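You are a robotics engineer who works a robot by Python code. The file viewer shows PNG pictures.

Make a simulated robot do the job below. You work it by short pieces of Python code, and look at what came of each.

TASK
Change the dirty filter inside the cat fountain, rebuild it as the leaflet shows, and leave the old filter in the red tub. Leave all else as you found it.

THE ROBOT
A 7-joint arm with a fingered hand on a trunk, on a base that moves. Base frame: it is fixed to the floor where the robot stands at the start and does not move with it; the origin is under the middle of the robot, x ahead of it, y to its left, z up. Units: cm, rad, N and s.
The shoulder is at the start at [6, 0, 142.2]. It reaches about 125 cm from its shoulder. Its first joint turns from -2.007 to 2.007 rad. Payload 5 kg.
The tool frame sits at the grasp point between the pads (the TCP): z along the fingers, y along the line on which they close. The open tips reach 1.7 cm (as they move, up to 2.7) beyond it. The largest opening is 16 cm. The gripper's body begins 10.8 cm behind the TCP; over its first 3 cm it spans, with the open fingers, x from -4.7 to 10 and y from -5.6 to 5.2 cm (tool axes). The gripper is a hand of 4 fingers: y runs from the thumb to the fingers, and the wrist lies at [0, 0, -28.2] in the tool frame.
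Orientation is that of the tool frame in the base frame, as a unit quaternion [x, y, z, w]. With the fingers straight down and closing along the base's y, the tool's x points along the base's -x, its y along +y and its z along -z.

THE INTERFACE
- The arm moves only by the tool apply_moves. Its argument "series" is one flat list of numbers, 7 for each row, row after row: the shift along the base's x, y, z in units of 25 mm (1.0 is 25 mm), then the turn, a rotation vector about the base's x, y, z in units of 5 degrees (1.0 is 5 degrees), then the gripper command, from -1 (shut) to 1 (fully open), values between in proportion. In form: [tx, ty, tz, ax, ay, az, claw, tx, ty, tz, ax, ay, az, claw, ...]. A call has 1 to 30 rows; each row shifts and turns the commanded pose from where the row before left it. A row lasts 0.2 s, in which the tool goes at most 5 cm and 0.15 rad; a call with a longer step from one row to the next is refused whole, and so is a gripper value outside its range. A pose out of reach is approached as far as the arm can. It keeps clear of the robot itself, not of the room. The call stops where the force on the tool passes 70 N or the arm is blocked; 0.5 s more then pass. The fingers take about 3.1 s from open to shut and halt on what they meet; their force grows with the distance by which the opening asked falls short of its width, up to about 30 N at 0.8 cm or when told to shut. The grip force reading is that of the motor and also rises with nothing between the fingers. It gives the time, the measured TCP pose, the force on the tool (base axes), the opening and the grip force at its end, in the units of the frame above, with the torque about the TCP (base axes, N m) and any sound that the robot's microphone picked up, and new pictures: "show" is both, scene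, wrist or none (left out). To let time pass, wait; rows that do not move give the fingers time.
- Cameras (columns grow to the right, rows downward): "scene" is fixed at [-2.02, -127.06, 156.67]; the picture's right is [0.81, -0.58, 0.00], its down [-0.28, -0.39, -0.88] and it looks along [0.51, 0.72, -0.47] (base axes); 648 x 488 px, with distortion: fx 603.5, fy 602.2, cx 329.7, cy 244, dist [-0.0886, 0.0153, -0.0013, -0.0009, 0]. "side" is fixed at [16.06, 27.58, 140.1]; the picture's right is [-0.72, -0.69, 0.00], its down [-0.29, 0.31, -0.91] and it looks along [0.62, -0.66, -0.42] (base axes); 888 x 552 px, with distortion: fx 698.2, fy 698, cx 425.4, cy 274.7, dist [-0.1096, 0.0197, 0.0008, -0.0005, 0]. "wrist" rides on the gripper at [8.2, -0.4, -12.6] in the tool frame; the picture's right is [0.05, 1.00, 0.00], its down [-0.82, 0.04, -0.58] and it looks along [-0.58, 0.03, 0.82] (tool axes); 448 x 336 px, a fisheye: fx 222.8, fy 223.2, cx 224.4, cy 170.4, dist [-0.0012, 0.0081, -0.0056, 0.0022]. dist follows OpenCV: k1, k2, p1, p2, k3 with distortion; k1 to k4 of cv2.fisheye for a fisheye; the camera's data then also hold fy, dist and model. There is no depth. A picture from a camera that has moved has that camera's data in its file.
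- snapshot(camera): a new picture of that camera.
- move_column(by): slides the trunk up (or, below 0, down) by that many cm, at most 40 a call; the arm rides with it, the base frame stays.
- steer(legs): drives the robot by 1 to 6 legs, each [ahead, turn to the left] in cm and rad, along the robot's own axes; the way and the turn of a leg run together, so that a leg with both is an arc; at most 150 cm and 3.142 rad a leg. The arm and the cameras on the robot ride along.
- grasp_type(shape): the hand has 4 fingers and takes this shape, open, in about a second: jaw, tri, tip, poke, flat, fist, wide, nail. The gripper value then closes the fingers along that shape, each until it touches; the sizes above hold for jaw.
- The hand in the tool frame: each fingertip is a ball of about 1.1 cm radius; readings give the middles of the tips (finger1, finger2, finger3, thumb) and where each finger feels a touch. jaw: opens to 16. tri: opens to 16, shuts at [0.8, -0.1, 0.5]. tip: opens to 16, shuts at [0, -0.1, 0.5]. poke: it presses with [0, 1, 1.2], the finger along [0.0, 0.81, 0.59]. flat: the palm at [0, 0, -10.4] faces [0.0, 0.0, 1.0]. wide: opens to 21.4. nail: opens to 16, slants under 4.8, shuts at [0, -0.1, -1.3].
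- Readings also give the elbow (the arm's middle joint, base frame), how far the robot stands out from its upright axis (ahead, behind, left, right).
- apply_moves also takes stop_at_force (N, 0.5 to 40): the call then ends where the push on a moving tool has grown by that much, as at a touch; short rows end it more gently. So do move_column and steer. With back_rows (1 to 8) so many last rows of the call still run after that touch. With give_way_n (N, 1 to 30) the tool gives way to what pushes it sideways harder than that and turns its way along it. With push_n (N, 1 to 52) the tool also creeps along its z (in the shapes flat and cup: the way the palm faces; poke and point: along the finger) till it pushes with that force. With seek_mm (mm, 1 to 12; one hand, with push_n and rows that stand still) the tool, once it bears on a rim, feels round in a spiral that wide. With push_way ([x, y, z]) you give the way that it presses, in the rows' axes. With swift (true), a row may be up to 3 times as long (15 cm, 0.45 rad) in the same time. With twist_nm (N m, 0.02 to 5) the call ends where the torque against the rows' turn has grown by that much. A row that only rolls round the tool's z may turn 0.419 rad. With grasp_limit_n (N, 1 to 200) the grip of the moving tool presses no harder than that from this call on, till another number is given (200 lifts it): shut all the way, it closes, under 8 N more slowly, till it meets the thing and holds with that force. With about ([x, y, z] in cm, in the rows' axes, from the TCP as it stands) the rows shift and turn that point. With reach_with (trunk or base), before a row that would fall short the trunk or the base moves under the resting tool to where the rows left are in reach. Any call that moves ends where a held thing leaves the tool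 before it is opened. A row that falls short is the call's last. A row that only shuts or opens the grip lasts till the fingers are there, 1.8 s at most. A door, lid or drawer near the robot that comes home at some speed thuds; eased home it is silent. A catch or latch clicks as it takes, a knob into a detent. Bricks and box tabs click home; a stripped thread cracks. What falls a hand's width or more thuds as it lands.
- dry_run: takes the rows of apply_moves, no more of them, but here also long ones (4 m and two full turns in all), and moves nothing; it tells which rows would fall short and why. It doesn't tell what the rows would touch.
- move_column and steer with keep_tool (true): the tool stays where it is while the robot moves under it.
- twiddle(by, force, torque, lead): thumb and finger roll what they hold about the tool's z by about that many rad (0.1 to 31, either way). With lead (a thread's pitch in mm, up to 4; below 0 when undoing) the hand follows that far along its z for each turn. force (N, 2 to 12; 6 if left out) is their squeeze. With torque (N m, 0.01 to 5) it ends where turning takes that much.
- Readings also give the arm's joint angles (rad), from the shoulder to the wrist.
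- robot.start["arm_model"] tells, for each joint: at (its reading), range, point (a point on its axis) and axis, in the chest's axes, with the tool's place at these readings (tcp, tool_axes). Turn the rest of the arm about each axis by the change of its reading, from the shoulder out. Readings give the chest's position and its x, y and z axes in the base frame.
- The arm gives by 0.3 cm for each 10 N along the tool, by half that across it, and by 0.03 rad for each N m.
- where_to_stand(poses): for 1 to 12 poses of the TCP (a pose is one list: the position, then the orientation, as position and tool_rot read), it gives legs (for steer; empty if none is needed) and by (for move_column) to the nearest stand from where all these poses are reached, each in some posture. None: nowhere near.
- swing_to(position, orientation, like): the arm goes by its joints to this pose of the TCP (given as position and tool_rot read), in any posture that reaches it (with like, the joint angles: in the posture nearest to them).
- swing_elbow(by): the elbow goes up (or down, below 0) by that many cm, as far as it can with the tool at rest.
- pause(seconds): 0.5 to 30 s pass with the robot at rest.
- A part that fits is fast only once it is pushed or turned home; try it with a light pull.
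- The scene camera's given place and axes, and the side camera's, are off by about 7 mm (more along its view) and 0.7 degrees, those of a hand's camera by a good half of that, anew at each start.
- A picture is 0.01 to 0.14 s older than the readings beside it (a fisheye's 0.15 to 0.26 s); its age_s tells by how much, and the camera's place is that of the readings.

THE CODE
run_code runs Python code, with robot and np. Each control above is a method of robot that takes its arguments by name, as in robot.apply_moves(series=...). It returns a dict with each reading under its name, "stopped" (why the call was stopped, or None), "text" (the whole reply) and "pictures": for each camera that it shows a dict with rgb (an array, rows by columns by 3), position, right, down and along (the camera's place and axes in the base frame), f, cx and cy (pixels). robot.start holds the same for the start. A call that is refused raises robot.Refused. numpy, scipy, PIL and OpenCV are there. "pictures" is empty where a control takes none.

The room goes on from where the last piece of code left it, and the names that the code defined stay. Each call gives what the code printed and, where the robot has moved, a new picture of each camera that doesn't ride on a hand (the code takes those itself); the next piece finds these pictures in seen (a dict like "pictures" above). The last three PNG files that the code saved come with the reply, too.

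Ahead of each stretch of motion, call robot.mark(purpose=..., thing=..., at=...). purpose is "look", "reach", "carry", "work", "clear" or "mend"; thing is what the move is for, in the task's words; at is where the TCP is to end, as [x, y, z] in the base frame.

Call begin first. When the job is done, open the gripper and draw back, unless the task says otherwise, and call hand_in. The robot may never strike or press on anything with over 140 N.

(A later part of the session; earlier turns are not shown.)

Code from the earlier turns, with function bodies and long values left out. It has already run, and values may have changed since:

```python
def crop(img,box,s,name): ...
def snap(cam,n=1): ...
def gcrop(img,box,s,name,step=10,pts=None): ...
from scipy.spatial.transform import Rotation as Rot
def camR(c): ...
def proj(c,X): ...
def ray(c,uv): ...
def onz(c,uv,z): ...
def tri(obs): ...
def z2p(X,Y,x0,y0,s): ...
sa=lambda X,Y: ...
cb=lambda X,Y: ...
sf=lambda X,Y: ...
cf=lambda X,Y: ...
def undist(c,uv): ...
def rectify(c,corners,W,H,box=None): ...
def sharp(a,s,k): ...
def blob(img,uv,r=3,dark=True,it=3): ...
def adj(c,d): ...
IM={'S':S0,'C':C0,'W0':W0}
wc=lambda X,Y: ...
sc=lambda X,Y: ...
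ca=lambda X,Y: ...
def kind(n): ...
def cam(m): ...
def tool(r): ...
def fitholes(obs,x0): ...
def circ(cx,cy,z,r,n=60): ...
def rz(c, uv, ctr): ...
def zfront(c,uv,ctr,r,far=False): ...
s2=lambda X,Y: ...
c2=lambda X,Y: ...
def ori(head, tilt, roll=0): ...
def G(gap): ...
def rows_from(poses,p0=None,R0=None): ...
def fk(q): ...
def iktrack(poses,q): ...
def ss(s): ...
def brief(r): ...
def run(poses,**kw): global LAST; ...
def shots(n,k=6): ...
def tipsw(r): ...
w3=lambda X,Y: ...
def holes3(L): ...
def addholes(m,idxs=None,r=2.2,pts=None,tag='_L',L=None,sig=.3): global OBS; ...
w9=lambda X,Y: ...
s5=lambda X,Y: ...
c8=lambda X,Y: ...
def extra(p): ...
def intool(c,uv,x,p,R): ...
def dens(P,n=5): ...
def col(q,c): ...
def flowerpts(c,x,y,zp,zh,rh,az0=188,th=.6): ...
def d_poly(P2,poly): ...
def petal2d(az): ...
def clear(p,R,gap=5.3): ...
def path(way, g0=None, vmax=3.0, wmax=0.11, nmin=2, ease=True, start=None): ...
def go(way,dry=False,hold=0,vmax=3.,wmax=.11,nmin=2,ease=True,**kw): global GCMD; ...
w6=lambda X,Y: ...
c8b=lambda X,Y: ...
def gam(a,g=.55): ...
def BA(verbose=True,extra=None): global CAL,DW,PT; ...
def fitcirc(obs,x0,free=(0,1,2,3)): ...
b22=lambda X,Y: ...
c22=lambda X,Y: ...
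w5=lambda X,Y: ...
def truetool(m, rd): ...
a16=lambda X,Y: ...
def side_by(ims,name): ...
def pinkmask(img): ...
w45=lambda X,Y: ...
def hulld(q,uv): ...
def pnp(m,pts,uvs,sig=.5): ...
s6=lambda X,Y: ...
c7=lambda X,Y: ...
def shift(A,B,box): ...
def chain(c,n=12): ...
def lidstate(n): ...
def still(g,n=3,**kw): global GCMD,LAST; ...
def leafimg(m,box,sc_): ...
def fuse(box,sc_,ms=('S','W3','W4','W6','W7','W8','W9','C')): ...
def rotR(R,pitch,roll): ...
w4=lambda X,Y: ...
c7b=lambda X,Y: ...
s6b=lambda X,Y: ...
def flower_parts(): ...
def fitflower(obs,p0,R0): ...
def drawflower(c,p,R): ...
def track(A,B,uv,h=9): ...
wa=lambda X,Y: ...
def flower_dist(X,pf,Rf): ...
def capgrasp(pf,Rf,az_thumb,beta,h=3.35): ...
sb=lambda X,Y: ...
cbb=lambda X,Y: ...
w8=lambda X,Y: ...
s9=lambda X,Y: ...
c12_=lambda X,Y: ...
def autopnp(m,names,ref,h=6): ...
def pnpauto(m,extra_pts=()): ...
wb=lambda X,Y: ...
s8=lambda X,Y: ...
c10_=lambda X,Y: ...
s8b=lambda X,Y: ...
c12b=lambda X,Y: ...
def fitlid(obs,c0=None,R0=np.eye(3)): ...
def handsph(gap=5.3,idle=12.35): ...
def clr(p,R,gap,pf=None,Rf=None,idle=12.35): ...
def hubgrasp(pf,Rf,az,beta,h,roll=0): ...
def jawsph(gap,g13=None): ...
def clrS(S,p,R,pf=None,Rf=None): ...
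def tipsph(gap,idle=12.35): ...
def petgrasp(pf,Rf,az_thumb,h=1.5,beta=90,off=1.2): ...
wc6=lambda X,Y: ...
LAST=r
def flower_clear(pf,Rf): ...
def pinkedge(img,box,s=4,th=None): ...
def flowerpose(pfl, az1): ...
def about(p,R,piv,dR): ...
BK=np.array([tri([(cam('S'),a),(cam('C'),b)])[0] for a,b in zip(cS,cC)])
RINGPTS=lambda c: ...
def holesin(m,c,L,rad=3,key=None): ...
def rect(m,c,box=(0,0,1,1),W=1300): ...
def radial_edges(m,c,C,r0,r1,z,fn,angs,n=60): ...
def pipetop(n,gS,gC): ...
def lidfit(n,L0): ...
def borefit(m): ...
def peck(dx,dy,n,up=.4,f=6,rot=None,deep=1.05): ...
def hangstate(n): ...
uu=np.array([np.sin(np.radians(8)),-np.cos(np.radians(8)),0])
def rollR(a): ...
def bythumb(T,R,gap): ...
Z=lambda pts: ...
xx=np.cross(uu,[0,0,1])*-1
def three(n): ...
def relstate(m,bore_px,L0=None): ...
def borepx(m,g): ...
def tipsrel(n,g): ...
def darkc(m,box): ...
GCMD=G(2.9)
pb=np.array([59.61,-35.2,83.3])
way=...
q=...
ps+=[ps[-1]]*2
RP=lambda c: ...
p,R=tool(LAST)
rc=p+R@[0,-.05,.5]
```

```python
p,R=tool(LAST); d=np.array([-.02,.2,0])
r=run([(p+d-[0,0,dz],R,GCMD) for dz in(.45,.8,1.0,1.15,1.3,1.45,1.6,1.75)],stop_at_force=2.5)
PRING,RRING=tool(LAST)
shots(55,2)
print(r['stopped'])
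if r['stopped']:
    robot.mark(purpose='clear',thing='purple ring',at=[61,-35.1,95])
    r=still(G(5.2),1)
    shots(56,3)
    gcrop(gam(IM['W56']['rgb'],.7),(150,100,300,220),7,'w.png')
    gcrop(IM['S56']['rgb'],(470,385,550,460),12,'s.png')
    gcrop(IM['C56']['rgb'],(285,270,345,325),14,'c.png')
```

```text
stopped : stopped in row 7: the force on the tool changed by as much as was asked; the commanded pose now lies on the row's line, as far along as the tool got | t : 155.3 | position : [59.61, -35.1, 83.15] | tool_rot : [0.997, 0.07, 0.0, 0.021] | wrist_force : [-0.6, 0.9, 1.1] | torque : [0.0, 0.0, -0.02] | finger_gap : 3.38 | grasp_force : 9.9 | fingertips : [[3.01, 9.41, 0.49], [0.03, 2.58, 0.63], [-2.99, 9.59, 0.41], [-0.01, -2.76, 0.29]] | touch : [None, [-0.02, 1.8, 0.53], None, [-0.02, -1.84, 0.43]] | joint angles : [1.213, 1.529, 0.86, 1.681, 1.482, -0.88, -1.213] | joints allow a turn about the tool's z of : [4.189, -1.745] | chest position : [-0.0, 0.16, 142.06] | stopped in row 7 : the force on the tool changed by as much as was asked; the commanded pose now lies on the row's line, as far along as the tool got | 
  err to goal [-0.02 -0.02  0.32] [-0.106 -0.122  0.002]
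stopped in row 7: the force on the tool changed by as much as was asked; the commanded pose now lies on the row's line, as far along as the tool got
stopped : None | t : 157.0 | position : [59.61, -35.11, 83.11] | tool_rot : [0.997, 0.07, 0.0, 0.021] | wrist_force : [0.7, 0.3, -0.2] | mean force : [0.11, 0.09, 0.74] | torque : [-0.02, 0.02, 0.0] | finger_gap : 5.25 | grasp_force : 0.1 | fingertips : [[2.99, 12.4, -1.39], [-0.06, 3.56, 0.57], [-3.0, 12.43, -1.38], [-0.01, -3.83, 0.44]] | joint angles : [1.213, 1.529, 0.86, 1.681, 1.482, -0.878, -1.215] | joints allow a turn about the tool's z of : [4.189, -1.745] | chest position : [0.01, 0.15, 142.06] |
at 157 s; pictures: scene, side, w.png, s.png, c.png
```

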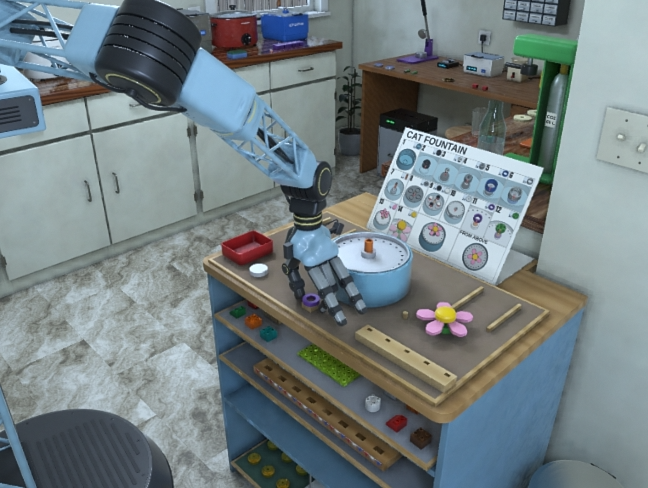

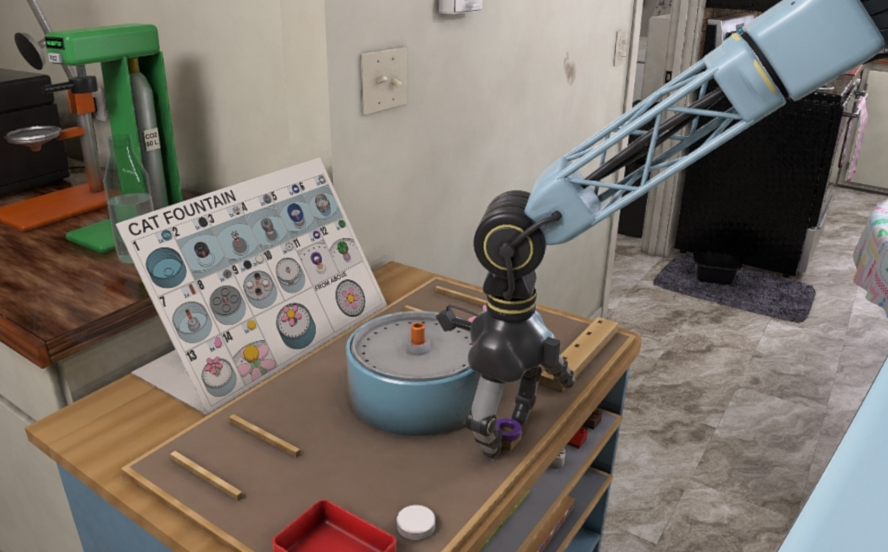

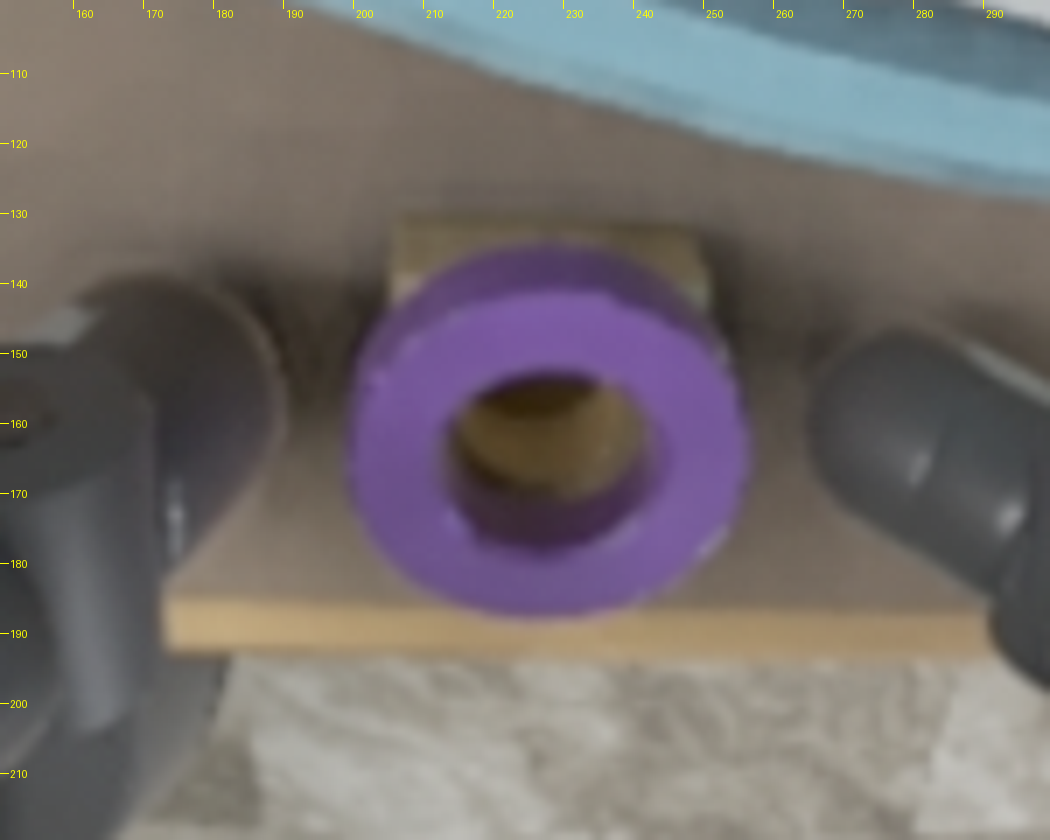

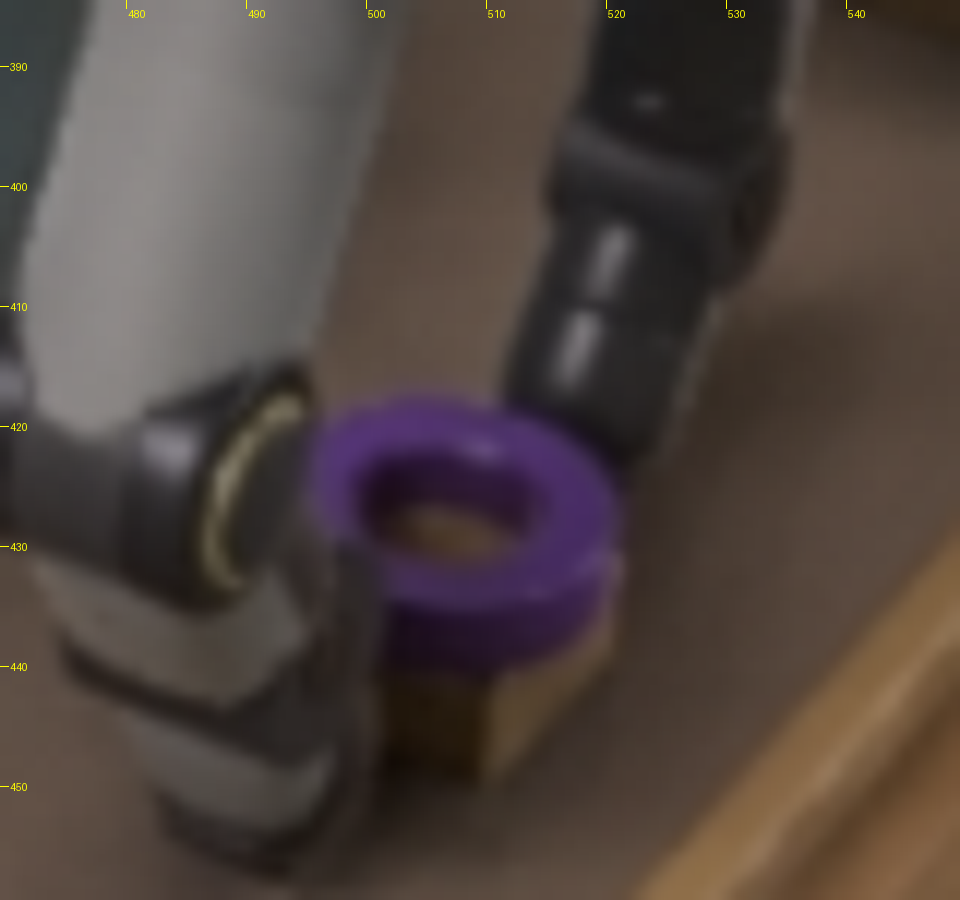

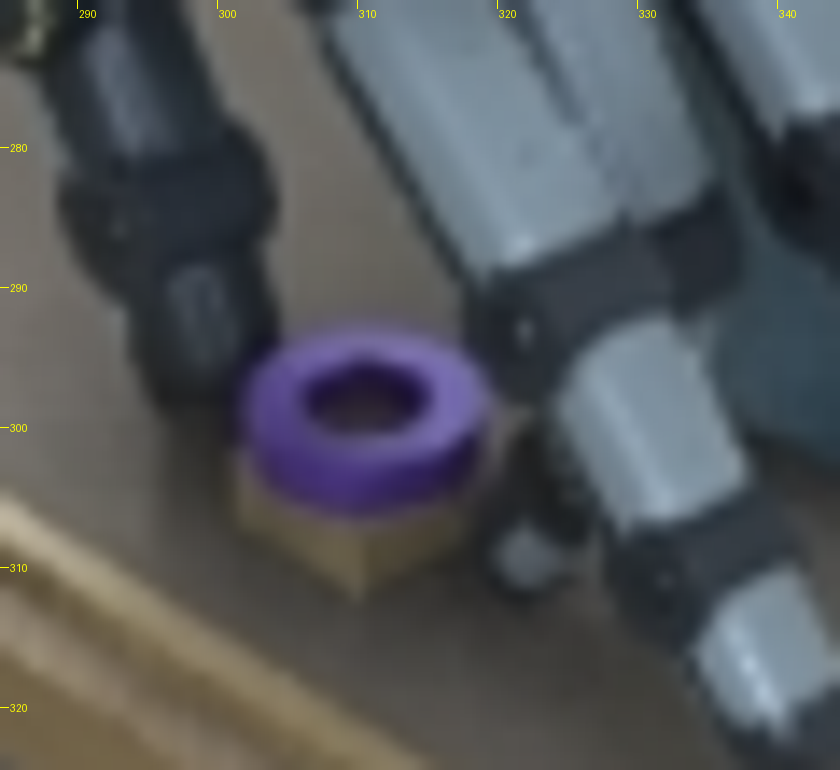

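```python
PRING,RRING=tool(LAST)
gcrop(gam(IM['S54']['rgb'],.8),(398,315,438,360),18,'s.png',step=5,pts=col(proj(cam('S'),np.r_[circ(75.8,-34.8,90.1,1.72,n=40),circ(75.8,-34.8,88.85,1.72,n=40)]),(0,255,0)))
r=robot.grasp_type(shape='jaw'); LAST=r; GCMD=1.0; brief(r)
p,R=tool(LAST); Rv=ori(8,90)
pl=np.array([75.8,-34.9,90.85])
robot.mark(purpose='reach',thing='lid',at=[float(v) for v in pl])
way=[(p+[0,0,4],R,G(14)),(np.array([61,-35.1,93.5]),Rv,G(11)),(np.array([68,-35,96.3]),Rv,G(7.5)),(pl+[-.3,0,5],Rv,G(5.4)),(pl+[0,0,2.2],Rv,G(5))]
ps=go(way,dry=True,vmax=3)
for q,Q,g in ps: print(q.round(1),clrS(jawsph((g+1)*8+1),q,Q))
r=go(way,vmax=3,hold=2)
shots(57,4); three(57)
g=darkc('W57',(212,135,248,175)); tipsrel(57,g)
```

```text
stopped : None | t : 157.9 | position : [59.7, -35.05, 83.15] | tool_rot : [0.997, 0.07, -0.001, 0.02] | wrist_force : [-1.3, 0.6, -0.3] | torque : [-0.01, -0.04, 0.03] | finger_gap : 16.0 | grasp_force : 0.2 | fingertips : [[3.01, 9.17, 0.7], [0.04, 8.72, 0.82], [-2.97, 9.21, 0.56], [0.04, -8.94, 0.52]] | joint angles : [1.215, 1.529, 0.862, 1.679, 1.485, -0.878, -1.216] | chest position : [0.01, 0.16, 142.05] | 
12 every row is in reach
[ 59.7 -35.   84.6] {'bowl': 2.15, 'lid': 2.83, 'ring': 6.87, 'pipe': 6.43}
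[ 59.7 -35.   86.6] {'bowl': 2.57, 'lid': 3.2, 'ring': 8.36, 'pipe': 7.69}
[ 59.8 -35.1  89. ] {'bowl': 2.84, 'lid': 3.51, 'ring': 10.37, 'pipe': 9.48}
[ 60.4 -35.1  91.9] {'bowl': 2.64, 'lid': 3.17, 'ring': 10.53, 'pipe': 11.36}
[ 61.3 -35.1  93.9] {'bowl': 2.81, 'lid': 3.03, 'ring': 9.67, 'pipe': 10.41}
[ 63.8 -35.1  95.4] {'bowl': 3.7, 'lid': 3.33, 'ring': 7.83, 'pipe': 8.25}
[ 67.1 -35.   96.2] {'bowl': 4.56, 'lid': 4.19, 'ring': 5.71, 'pipe': 5.83}
[ 70.2 -35.   96.3] {'bowl': 4.59, 'lid': 4.22, 'ring': 4.26, 'pipe': 4.03}
[ 73.4 -34.9  96.1] {'bowl': 4.87, 'lid': 4.36, 'ring': 3.93, 'pipe': 3.49}
[ 75.3 -34.9  95.9] {'bowl': 5.42, 'lid': 4.86, 'ring': 3.69, 'pipe': 3.15}
[ 75.7 -34.9  94.9] {'bowl': 4.92, 'lid': 4.1, 'ring': 2.75, 'pipe': 2.36}
[ 75.8 -34.9  93. ] {'bowl': 3.97, 'lid': 2.25, 'ring': 1.4, 'pipe': 1.75}
stopped : None | t : 161.2 | position : [75.81, -34.84, 92.94] | tool_rot : [0.997, 0.071, 0.001, 0.003] | wrist_force : [1.0, 0.4, 0.8] | mean force : [0.1, -0.12, -0.34] | torque : [-0.04, -0.02, -0.02] | finger_gap : 5.02 | grasp_force : 0.0 | fingertips : [[2.96, 3.64, 0.74], [-0.04, 3.59, 0.64], [-3.0, 3.6, 0.55], [-0.01, -3.79, 0.36]] | joint angles : [1.021, 1.506, 1.028, 1.344, 1.772, -1.058, -1.459] | joints allow a turn about the tool's z of : [4.887, -1.396] | chest position : [-0.03, -0.1, 142.01] | 
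  err to goal [ 0.01  0.06 -0.11] [-0.335 -0.138  0.147]
W57 lid [ 75.8  -35.05  88.93] [ 0.3  0.1 -0.1] 15 0.3 pipe top [ 75.79 -35.02  92.7 ]
thumb -3.96 0.03 -0.14 over floor 3.63
f2 3.42 0.05 -0.38 over floor 3.39
at 161 s; pictures: scene, side, w.png, s.png, c.png
```

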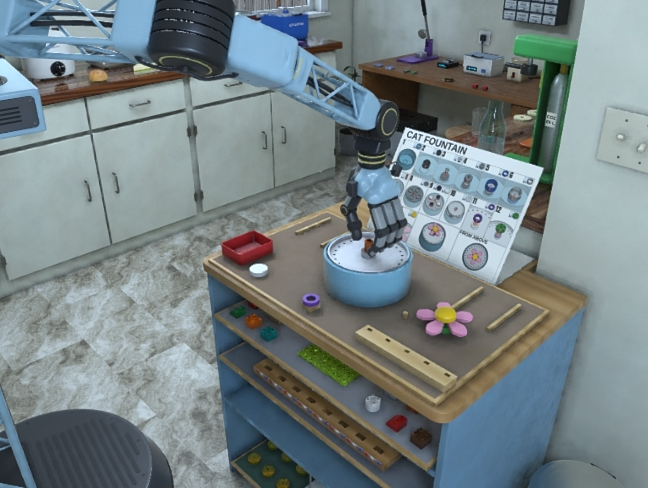

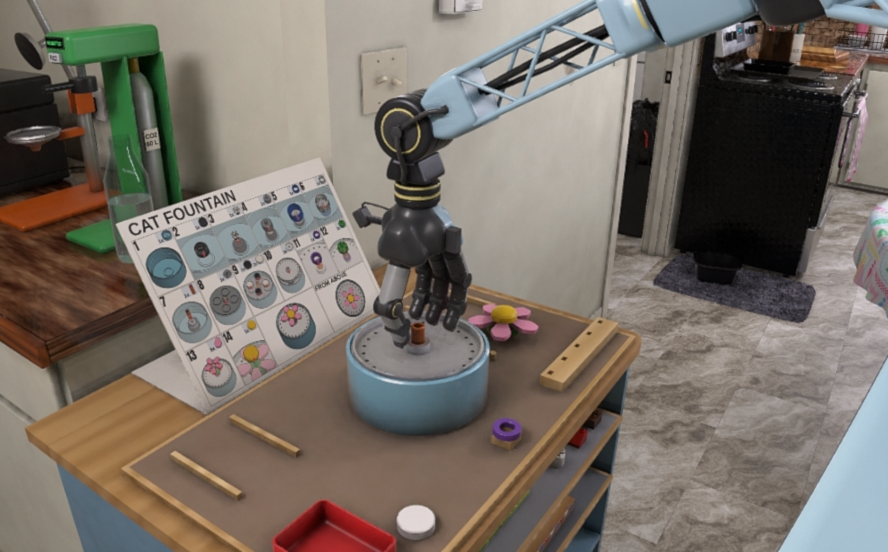

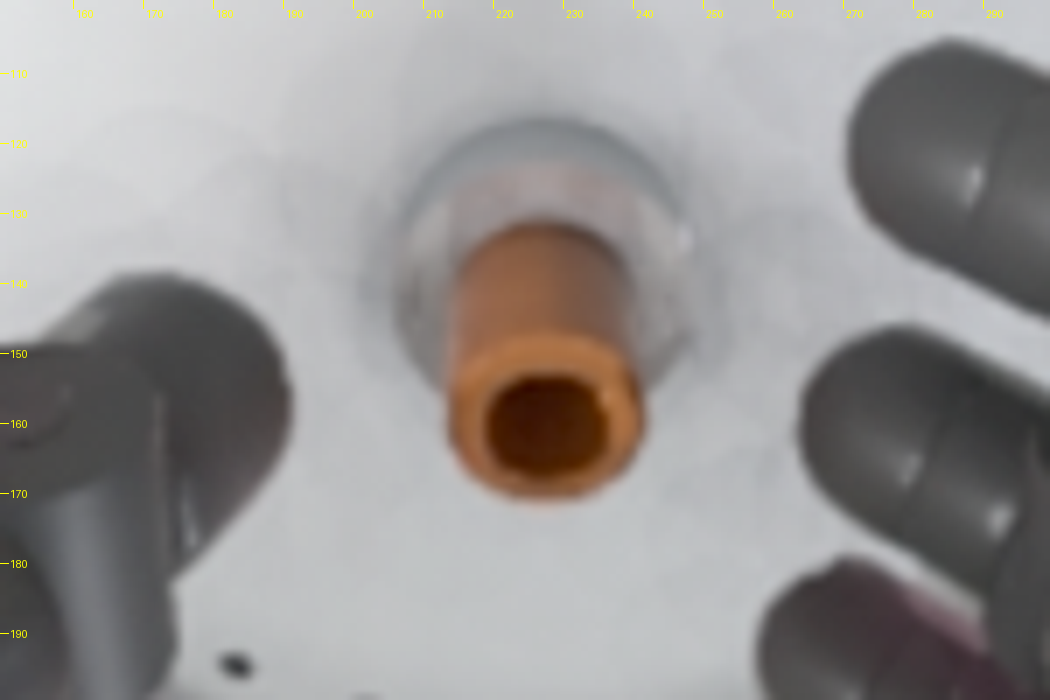

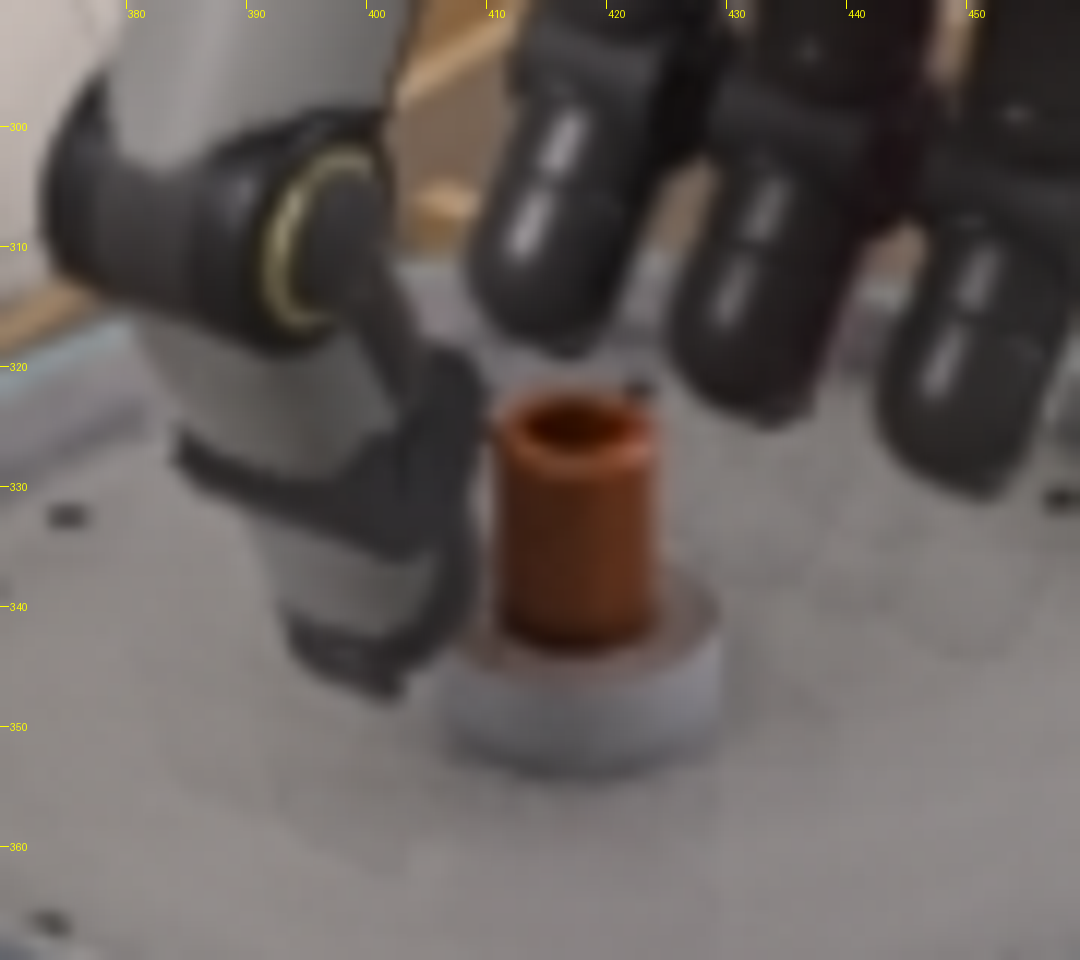

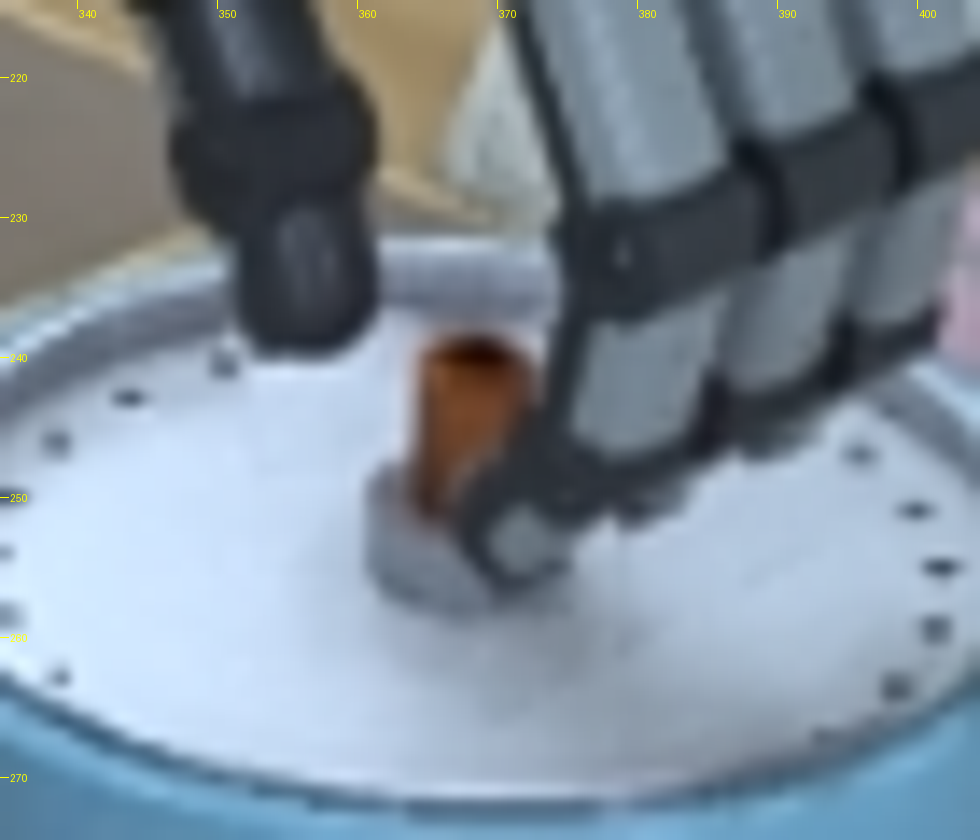

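```python
p,R=tool(LAST); q=p+.15*uu-.03*xx
r=run([(np.r_[q[:2],z],Rv,G(4.3)) for z in(92.2,91.6,91.2,91.0,90.85,90.7,90.55,90.4)],stop_at_force=2); GCMD=G(4.3)
print(r['stopped'])
r=still(G(2.7),1,grasp_limit_n=8)
shots(58,4); three(58)
```

```text
stopped : stopped in row 8: the force on the tool changed by as much as was asked; the commanded pose now lies on the row's line, as far along as the tool got | t : 163.6 | position : [75.84, -35.14, 90.73] | tool_rot : [0.997, 0.071, 0.001, -0.004] | wrist_force : [-0.5, 0.3, 1.4] | torque : [-0.03, 0.04, 0.0] | finger_gap : 4.36 | grasp_force : 0.2 | fingertips : [[3.03, 3.16, 0.67], [0.04, 3.27, 0.67], [-3.04, 3.18, 0.59], [0.01, -3.37, 0.48]] | touch : [[2.86, 3.11, 1.79], [-0.12, 3.04, 1.86], [-3.29, 3.08, 1.85], None] | joint angles : [1.014, 1.541, 1.018, 1.309, 1.77, -1.045, -1.48] | joints allow a turn about the tool's z of : [4.887, -1.396] | chest position : [-0.04, -0.1, 142.01] | stopped in row 8 : the force on the tool changed by as much as was asked; the commanded pose now lies on the row's line, as far along as the tool got | 
  err to goal [ 0.039 -0.147  0.33 ] [ 0.465 -0.082  0.147]
stopped in row 8: the force on the tool changed by as much as was asked; the commanded pose now lies on the row's line, as far along as the tool got
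stopped : None | t : 164.8 | position : [75.84, -35.09, 90.7] | tool_rot : [0.997, 0.071, 0.001, -0.004] | wrist_force : [-0.7, 1.8, 1.0] | mean force : [-0.23, 0.49, 0.63] | torque : [-0.02, 0.03, -0.01] | finger_gap : 3.22 | grasp_force : 7.6 | fingertips : [[2.98, 2.32, 0.56], [0.03, 2.53, 0.62], [-2.93, 2.41, 0.52], [0.08, -2.65, 0.32]] | touch : [None, [-0.02, 1.89, 0.74], None, [0.02, -1.7, 0.46]] | joint angles : [1.014, 1.541, 1.018, 1.309, 1.77, -1.045, -1.482] | joints allow a turn about the tool's z of : [4.887, -1.396] | chest position : [-0.03, -0.09, 142.01] |
at 165 s; pictures: scene, side, w.png, s.png, c.png
```

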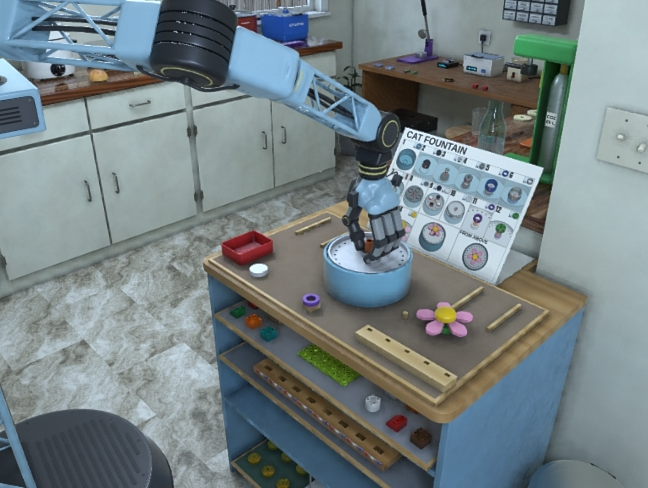

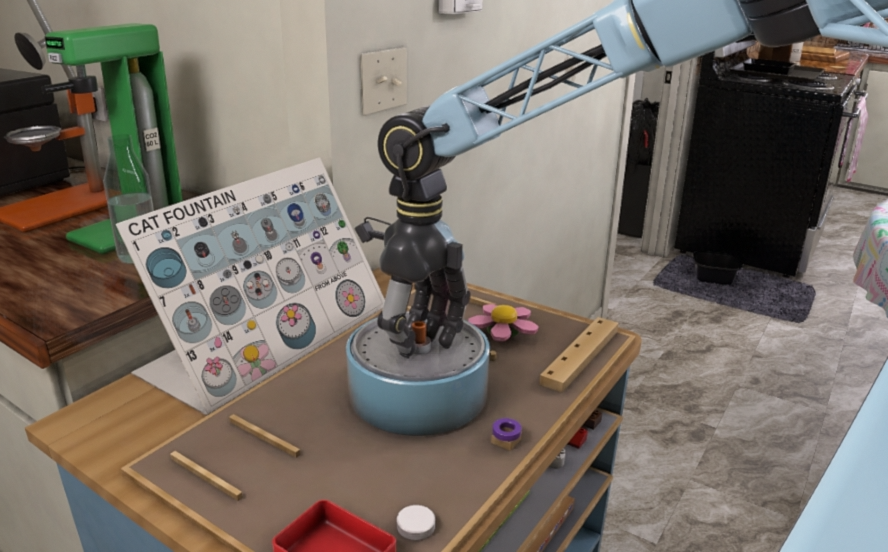

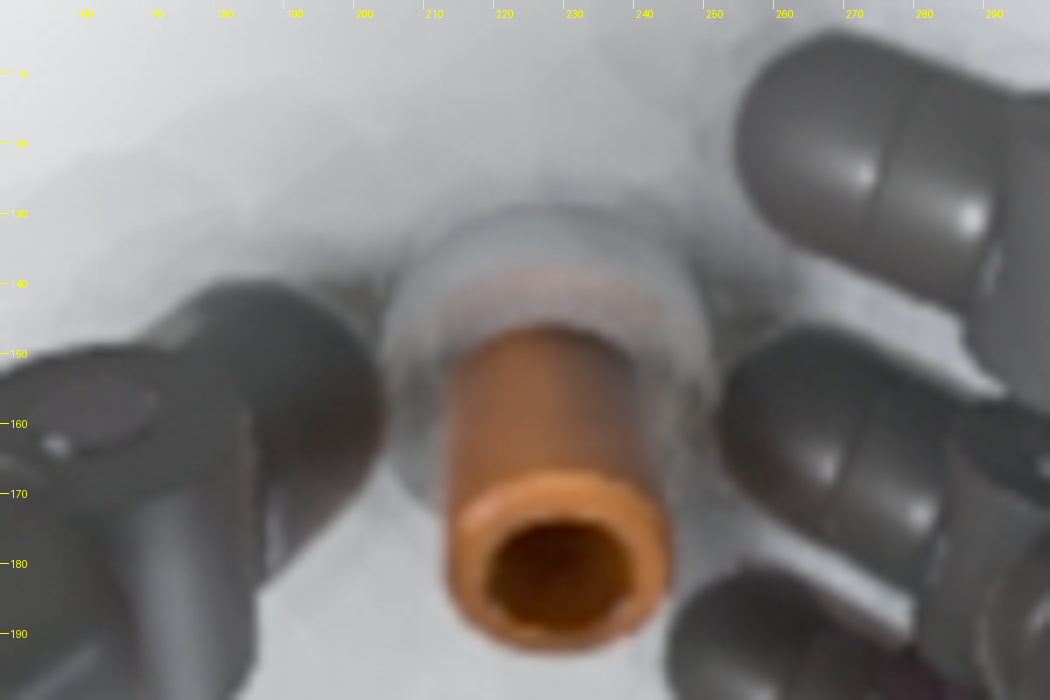

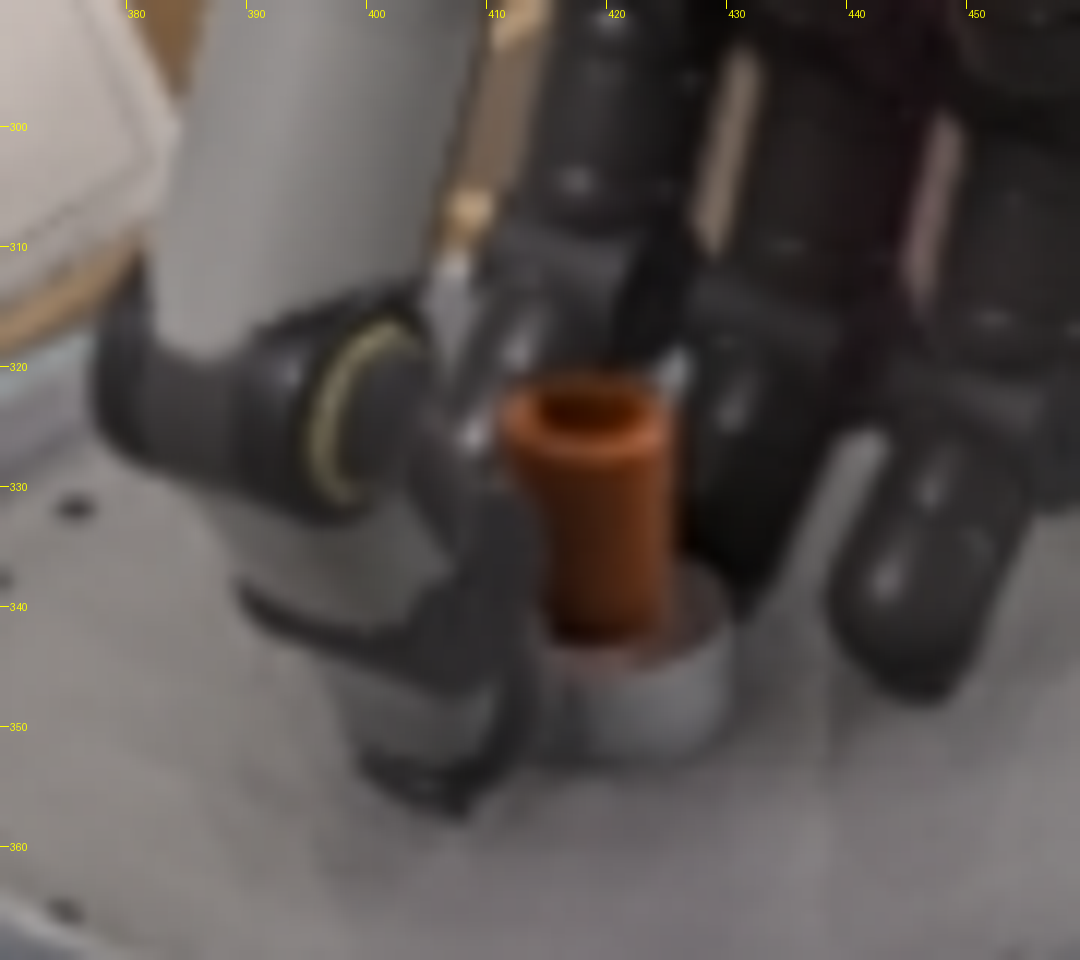

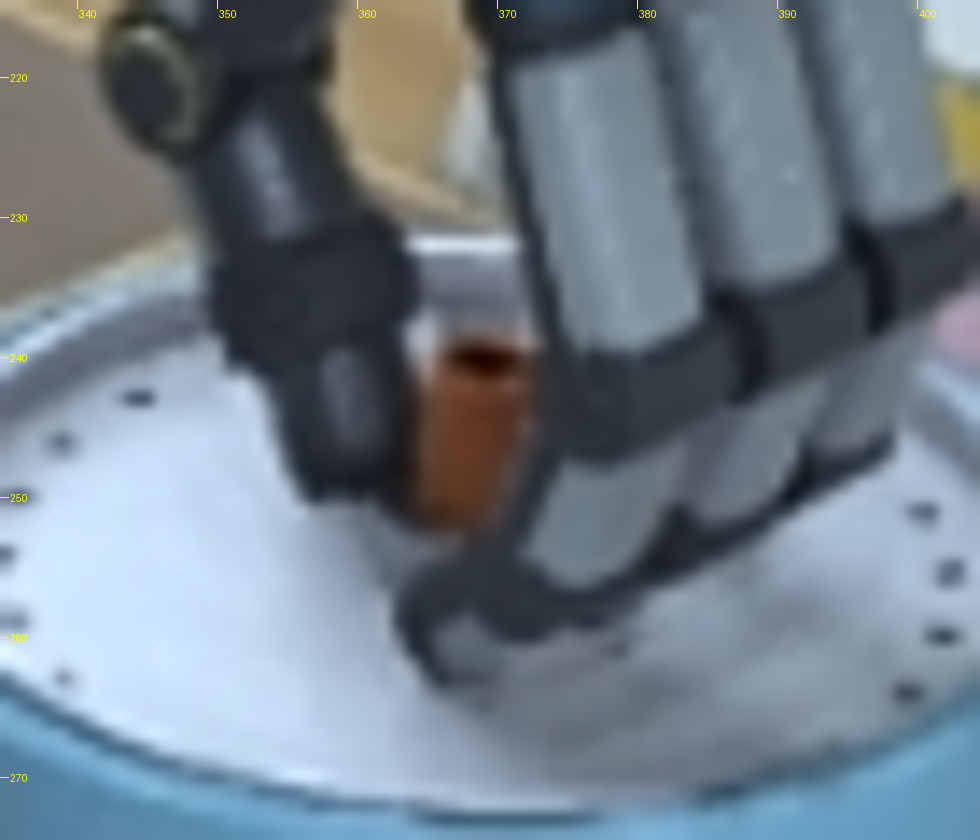

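```python
p,R=tool(LAST); d=np.array([-.06,.16,0])
robot.mark(purpose='carry',thing='lid',at=[82.9,-8.0,84.1])
r=run([(p+d+[0,0,dz],R,GCMD) for dz in(.1,.3,.55,.8,.8,.8)],stop_at_force=5)
shots(59,4); three(59); print(pipetop(59,(417.3,324.7),(368.2,239.6)))
relstate('W59',darkc('W59',(212,160,248,192)),(np.array([75.8,-34.95,89.7]),np.eye(3)))
```

```text
stopped : None | t : 166.6 | position : [75.77, -34.89, 91.51] | tool_rot : [0.997, 0.071, 0.001, -0.004] | wrist_force : [0.8, -0.8, -1.4] | mean force : [-0.04, -0.13, -1.46] | torque : [-0.01, 0.0, -0.03] | finger_gap : 2.82 | grasp_force : 4.9 | fingertips : [[2.98, 2.04, 0.48], [0.02, 2.74, 0.77], [-2.98, 2.14, 0.46], [0.05, -2.6, 0.49]] | touch : [None, [-0.05, 1.83, 0.68], None, [0.04, -1.62, 0.6]] | joint angles : [1.019, 1.531, 1.021, 1.321, 1.773, -1.049, -1.477] | joints allow a turn about the tool's z of : [4.887, -1.396] | chest position : [-0.01, -0.11, 142.01] | 
  err to goal [-0.01  0.04  0.01] [0. 0. 0.]
(array([ 75.86, -34.88,  92.62]), array([417.1, 324.8]), array([368.8, 240. ]), [[0.0, 0.1], [0.0, -0.1]])
W59 lid [ 75.78 -35.2   89.62] [1.8 0.  0. ] 11 0.8 pipe top [ 76.27 -35.09  93.39]
at 167 s; pictures: scene, side, w.png, s.png, c.png
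```

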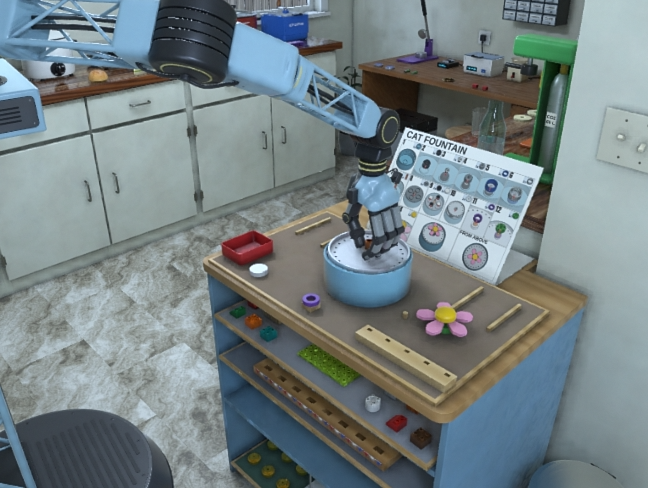

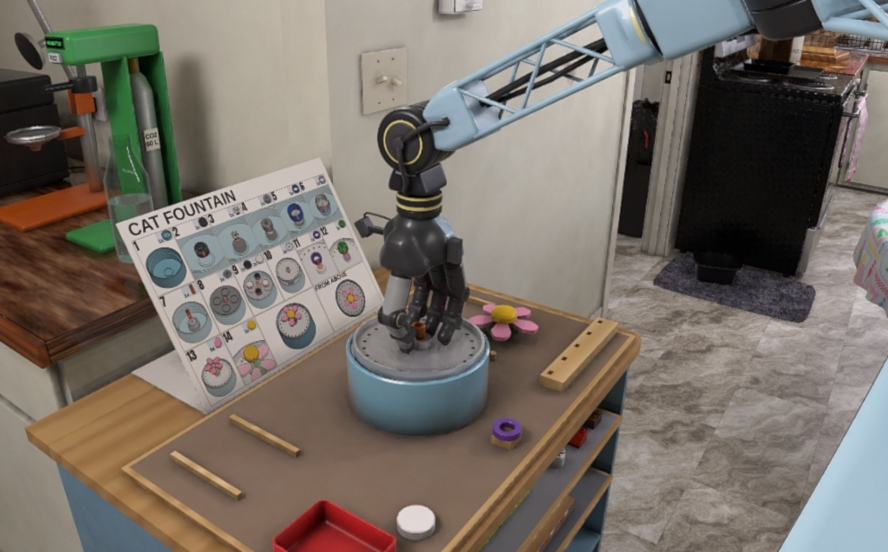

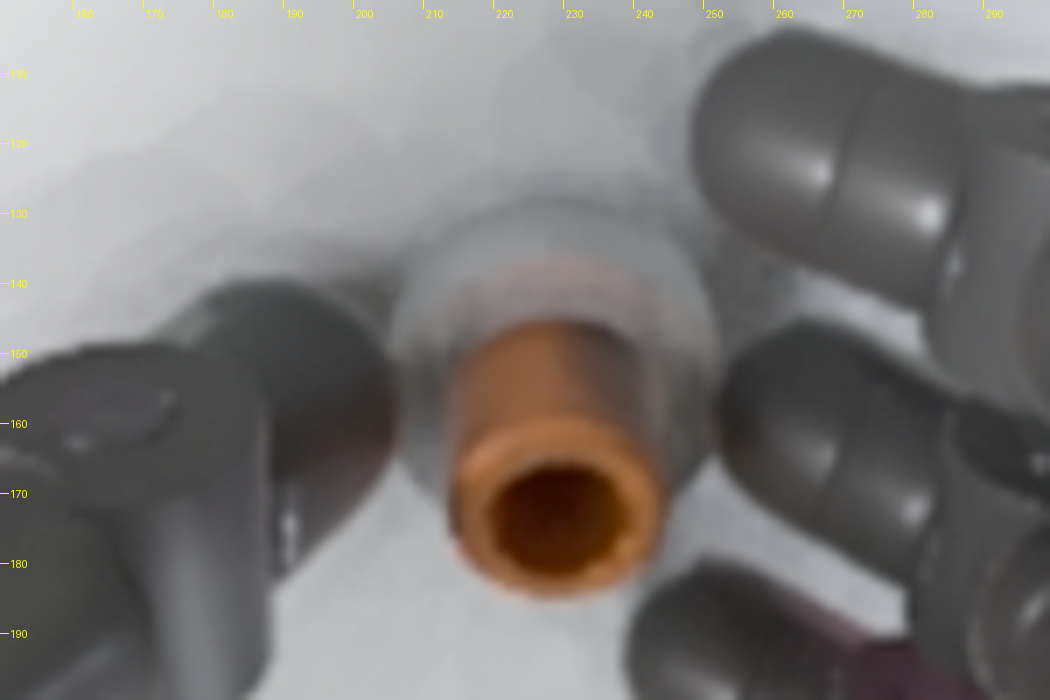

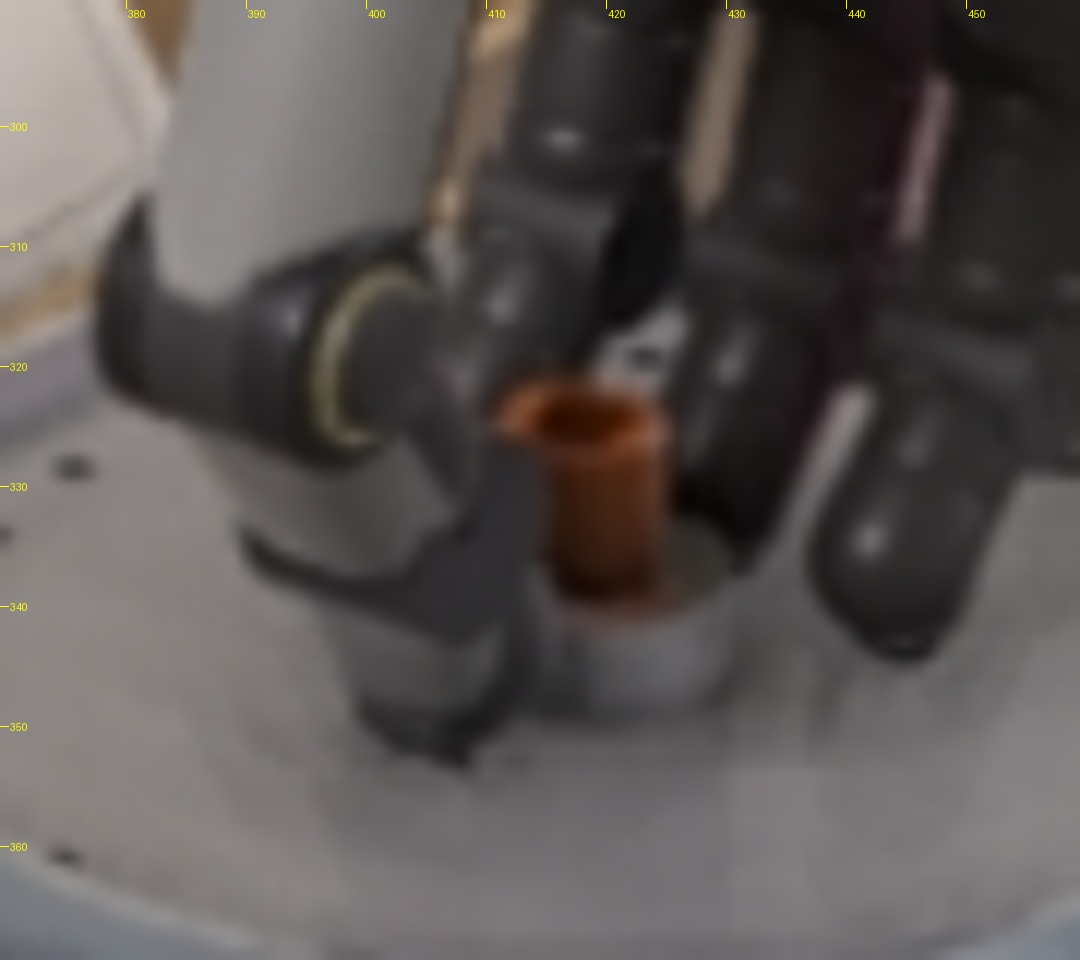

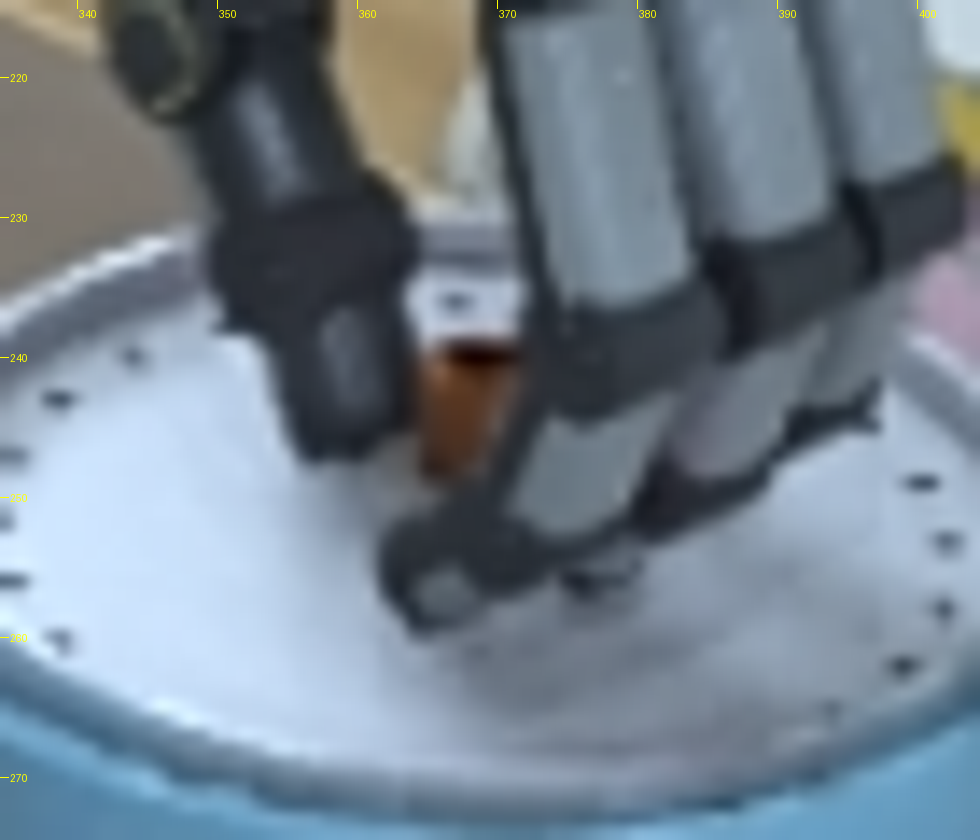

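```python
p,R=tool(LAST)
R2=Rot.from_rotvec([np.radians(-1.7),0,0]).as_matrix()@R; GCMD=G(2.2); d=np.array([0,.12,0])
r=run([(p+d+[0,0,dz],R2,GCMD) for dz in(.2,.5,.9,1.4,1.9,2.4,2.9,3.5,4.2,5.0,5.0,5.0)],stop_at_force=3)
shots(60,4); print(pipetop(60,(417.3,324.7),(368.2,239.6)))
p,R=tool(LAST)
m='W60'; L=(p+[0,-.1,-1.9],np.eye(3))
for it in range(2):
    h=holesin(m,cam(m),L,6); L=fitlid([(cam(m),h)],L[0],L[1])
print(L[0]-p,np.degrees(Rot.from_matrix(L[1]).as_rotvec()).round(1),len(h),L[2])
gcrop(gam(IM['W60']['rgb'],.7),(150,100,300,200),7,'w.png')
gcrop(IM['S60']['rgb'],(335,260,505,400),7,'s.png')
gcrop(IM['C60']['rgb'],(315,195,425,290),10,'c.png')
```

```text
stopped : None | t : 169.3 | position : [75.63, -34.83, 96.58] | tool_rot : [0.997, 0.07, 0.0, 0.014] | wrist_force : [0.9, 0.1, -2.2] | mean force : [0.05, -0.01, -1.19] | torque : [0.02, -0.03, 0.0] | finger_gap : 2.69 | grasp_force : 7.9 | fingertips : [[3.04, 1.96, 0.48], [0.05, 2.57, 0.64], [-3.0, 2.0, 0.54], [-0.07, -2.67, 0.49]] | touch : [None, [0.01, 1.89, 0.62], None, [0.0, -1.6, 0.73]] | joint angles : [1.028, 1.45, 1.035, 1.388, 1.78, -1.079, -1.431] | joints allow a turn about the tool's z of : [4.887, -1.571] | chest position : [-0.01, -0.11, 142.01] | 
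  err to goal [-0.14 -0.06  0.07] [-0.366 -0.033 -0.115]
(array([ 76.05, -34.47,  93.02]), array([413.5, 321.7]), array([367.9, 238.3]), [[0.7, 1.3], [0.4, -0.8]])
[ 0.077 -0.153 -1.858] [ 0.2 -0.   0.2] 10 0.7730454227177006
at 169 s; pictures: scene, side, w.png, s.png, c.png
```

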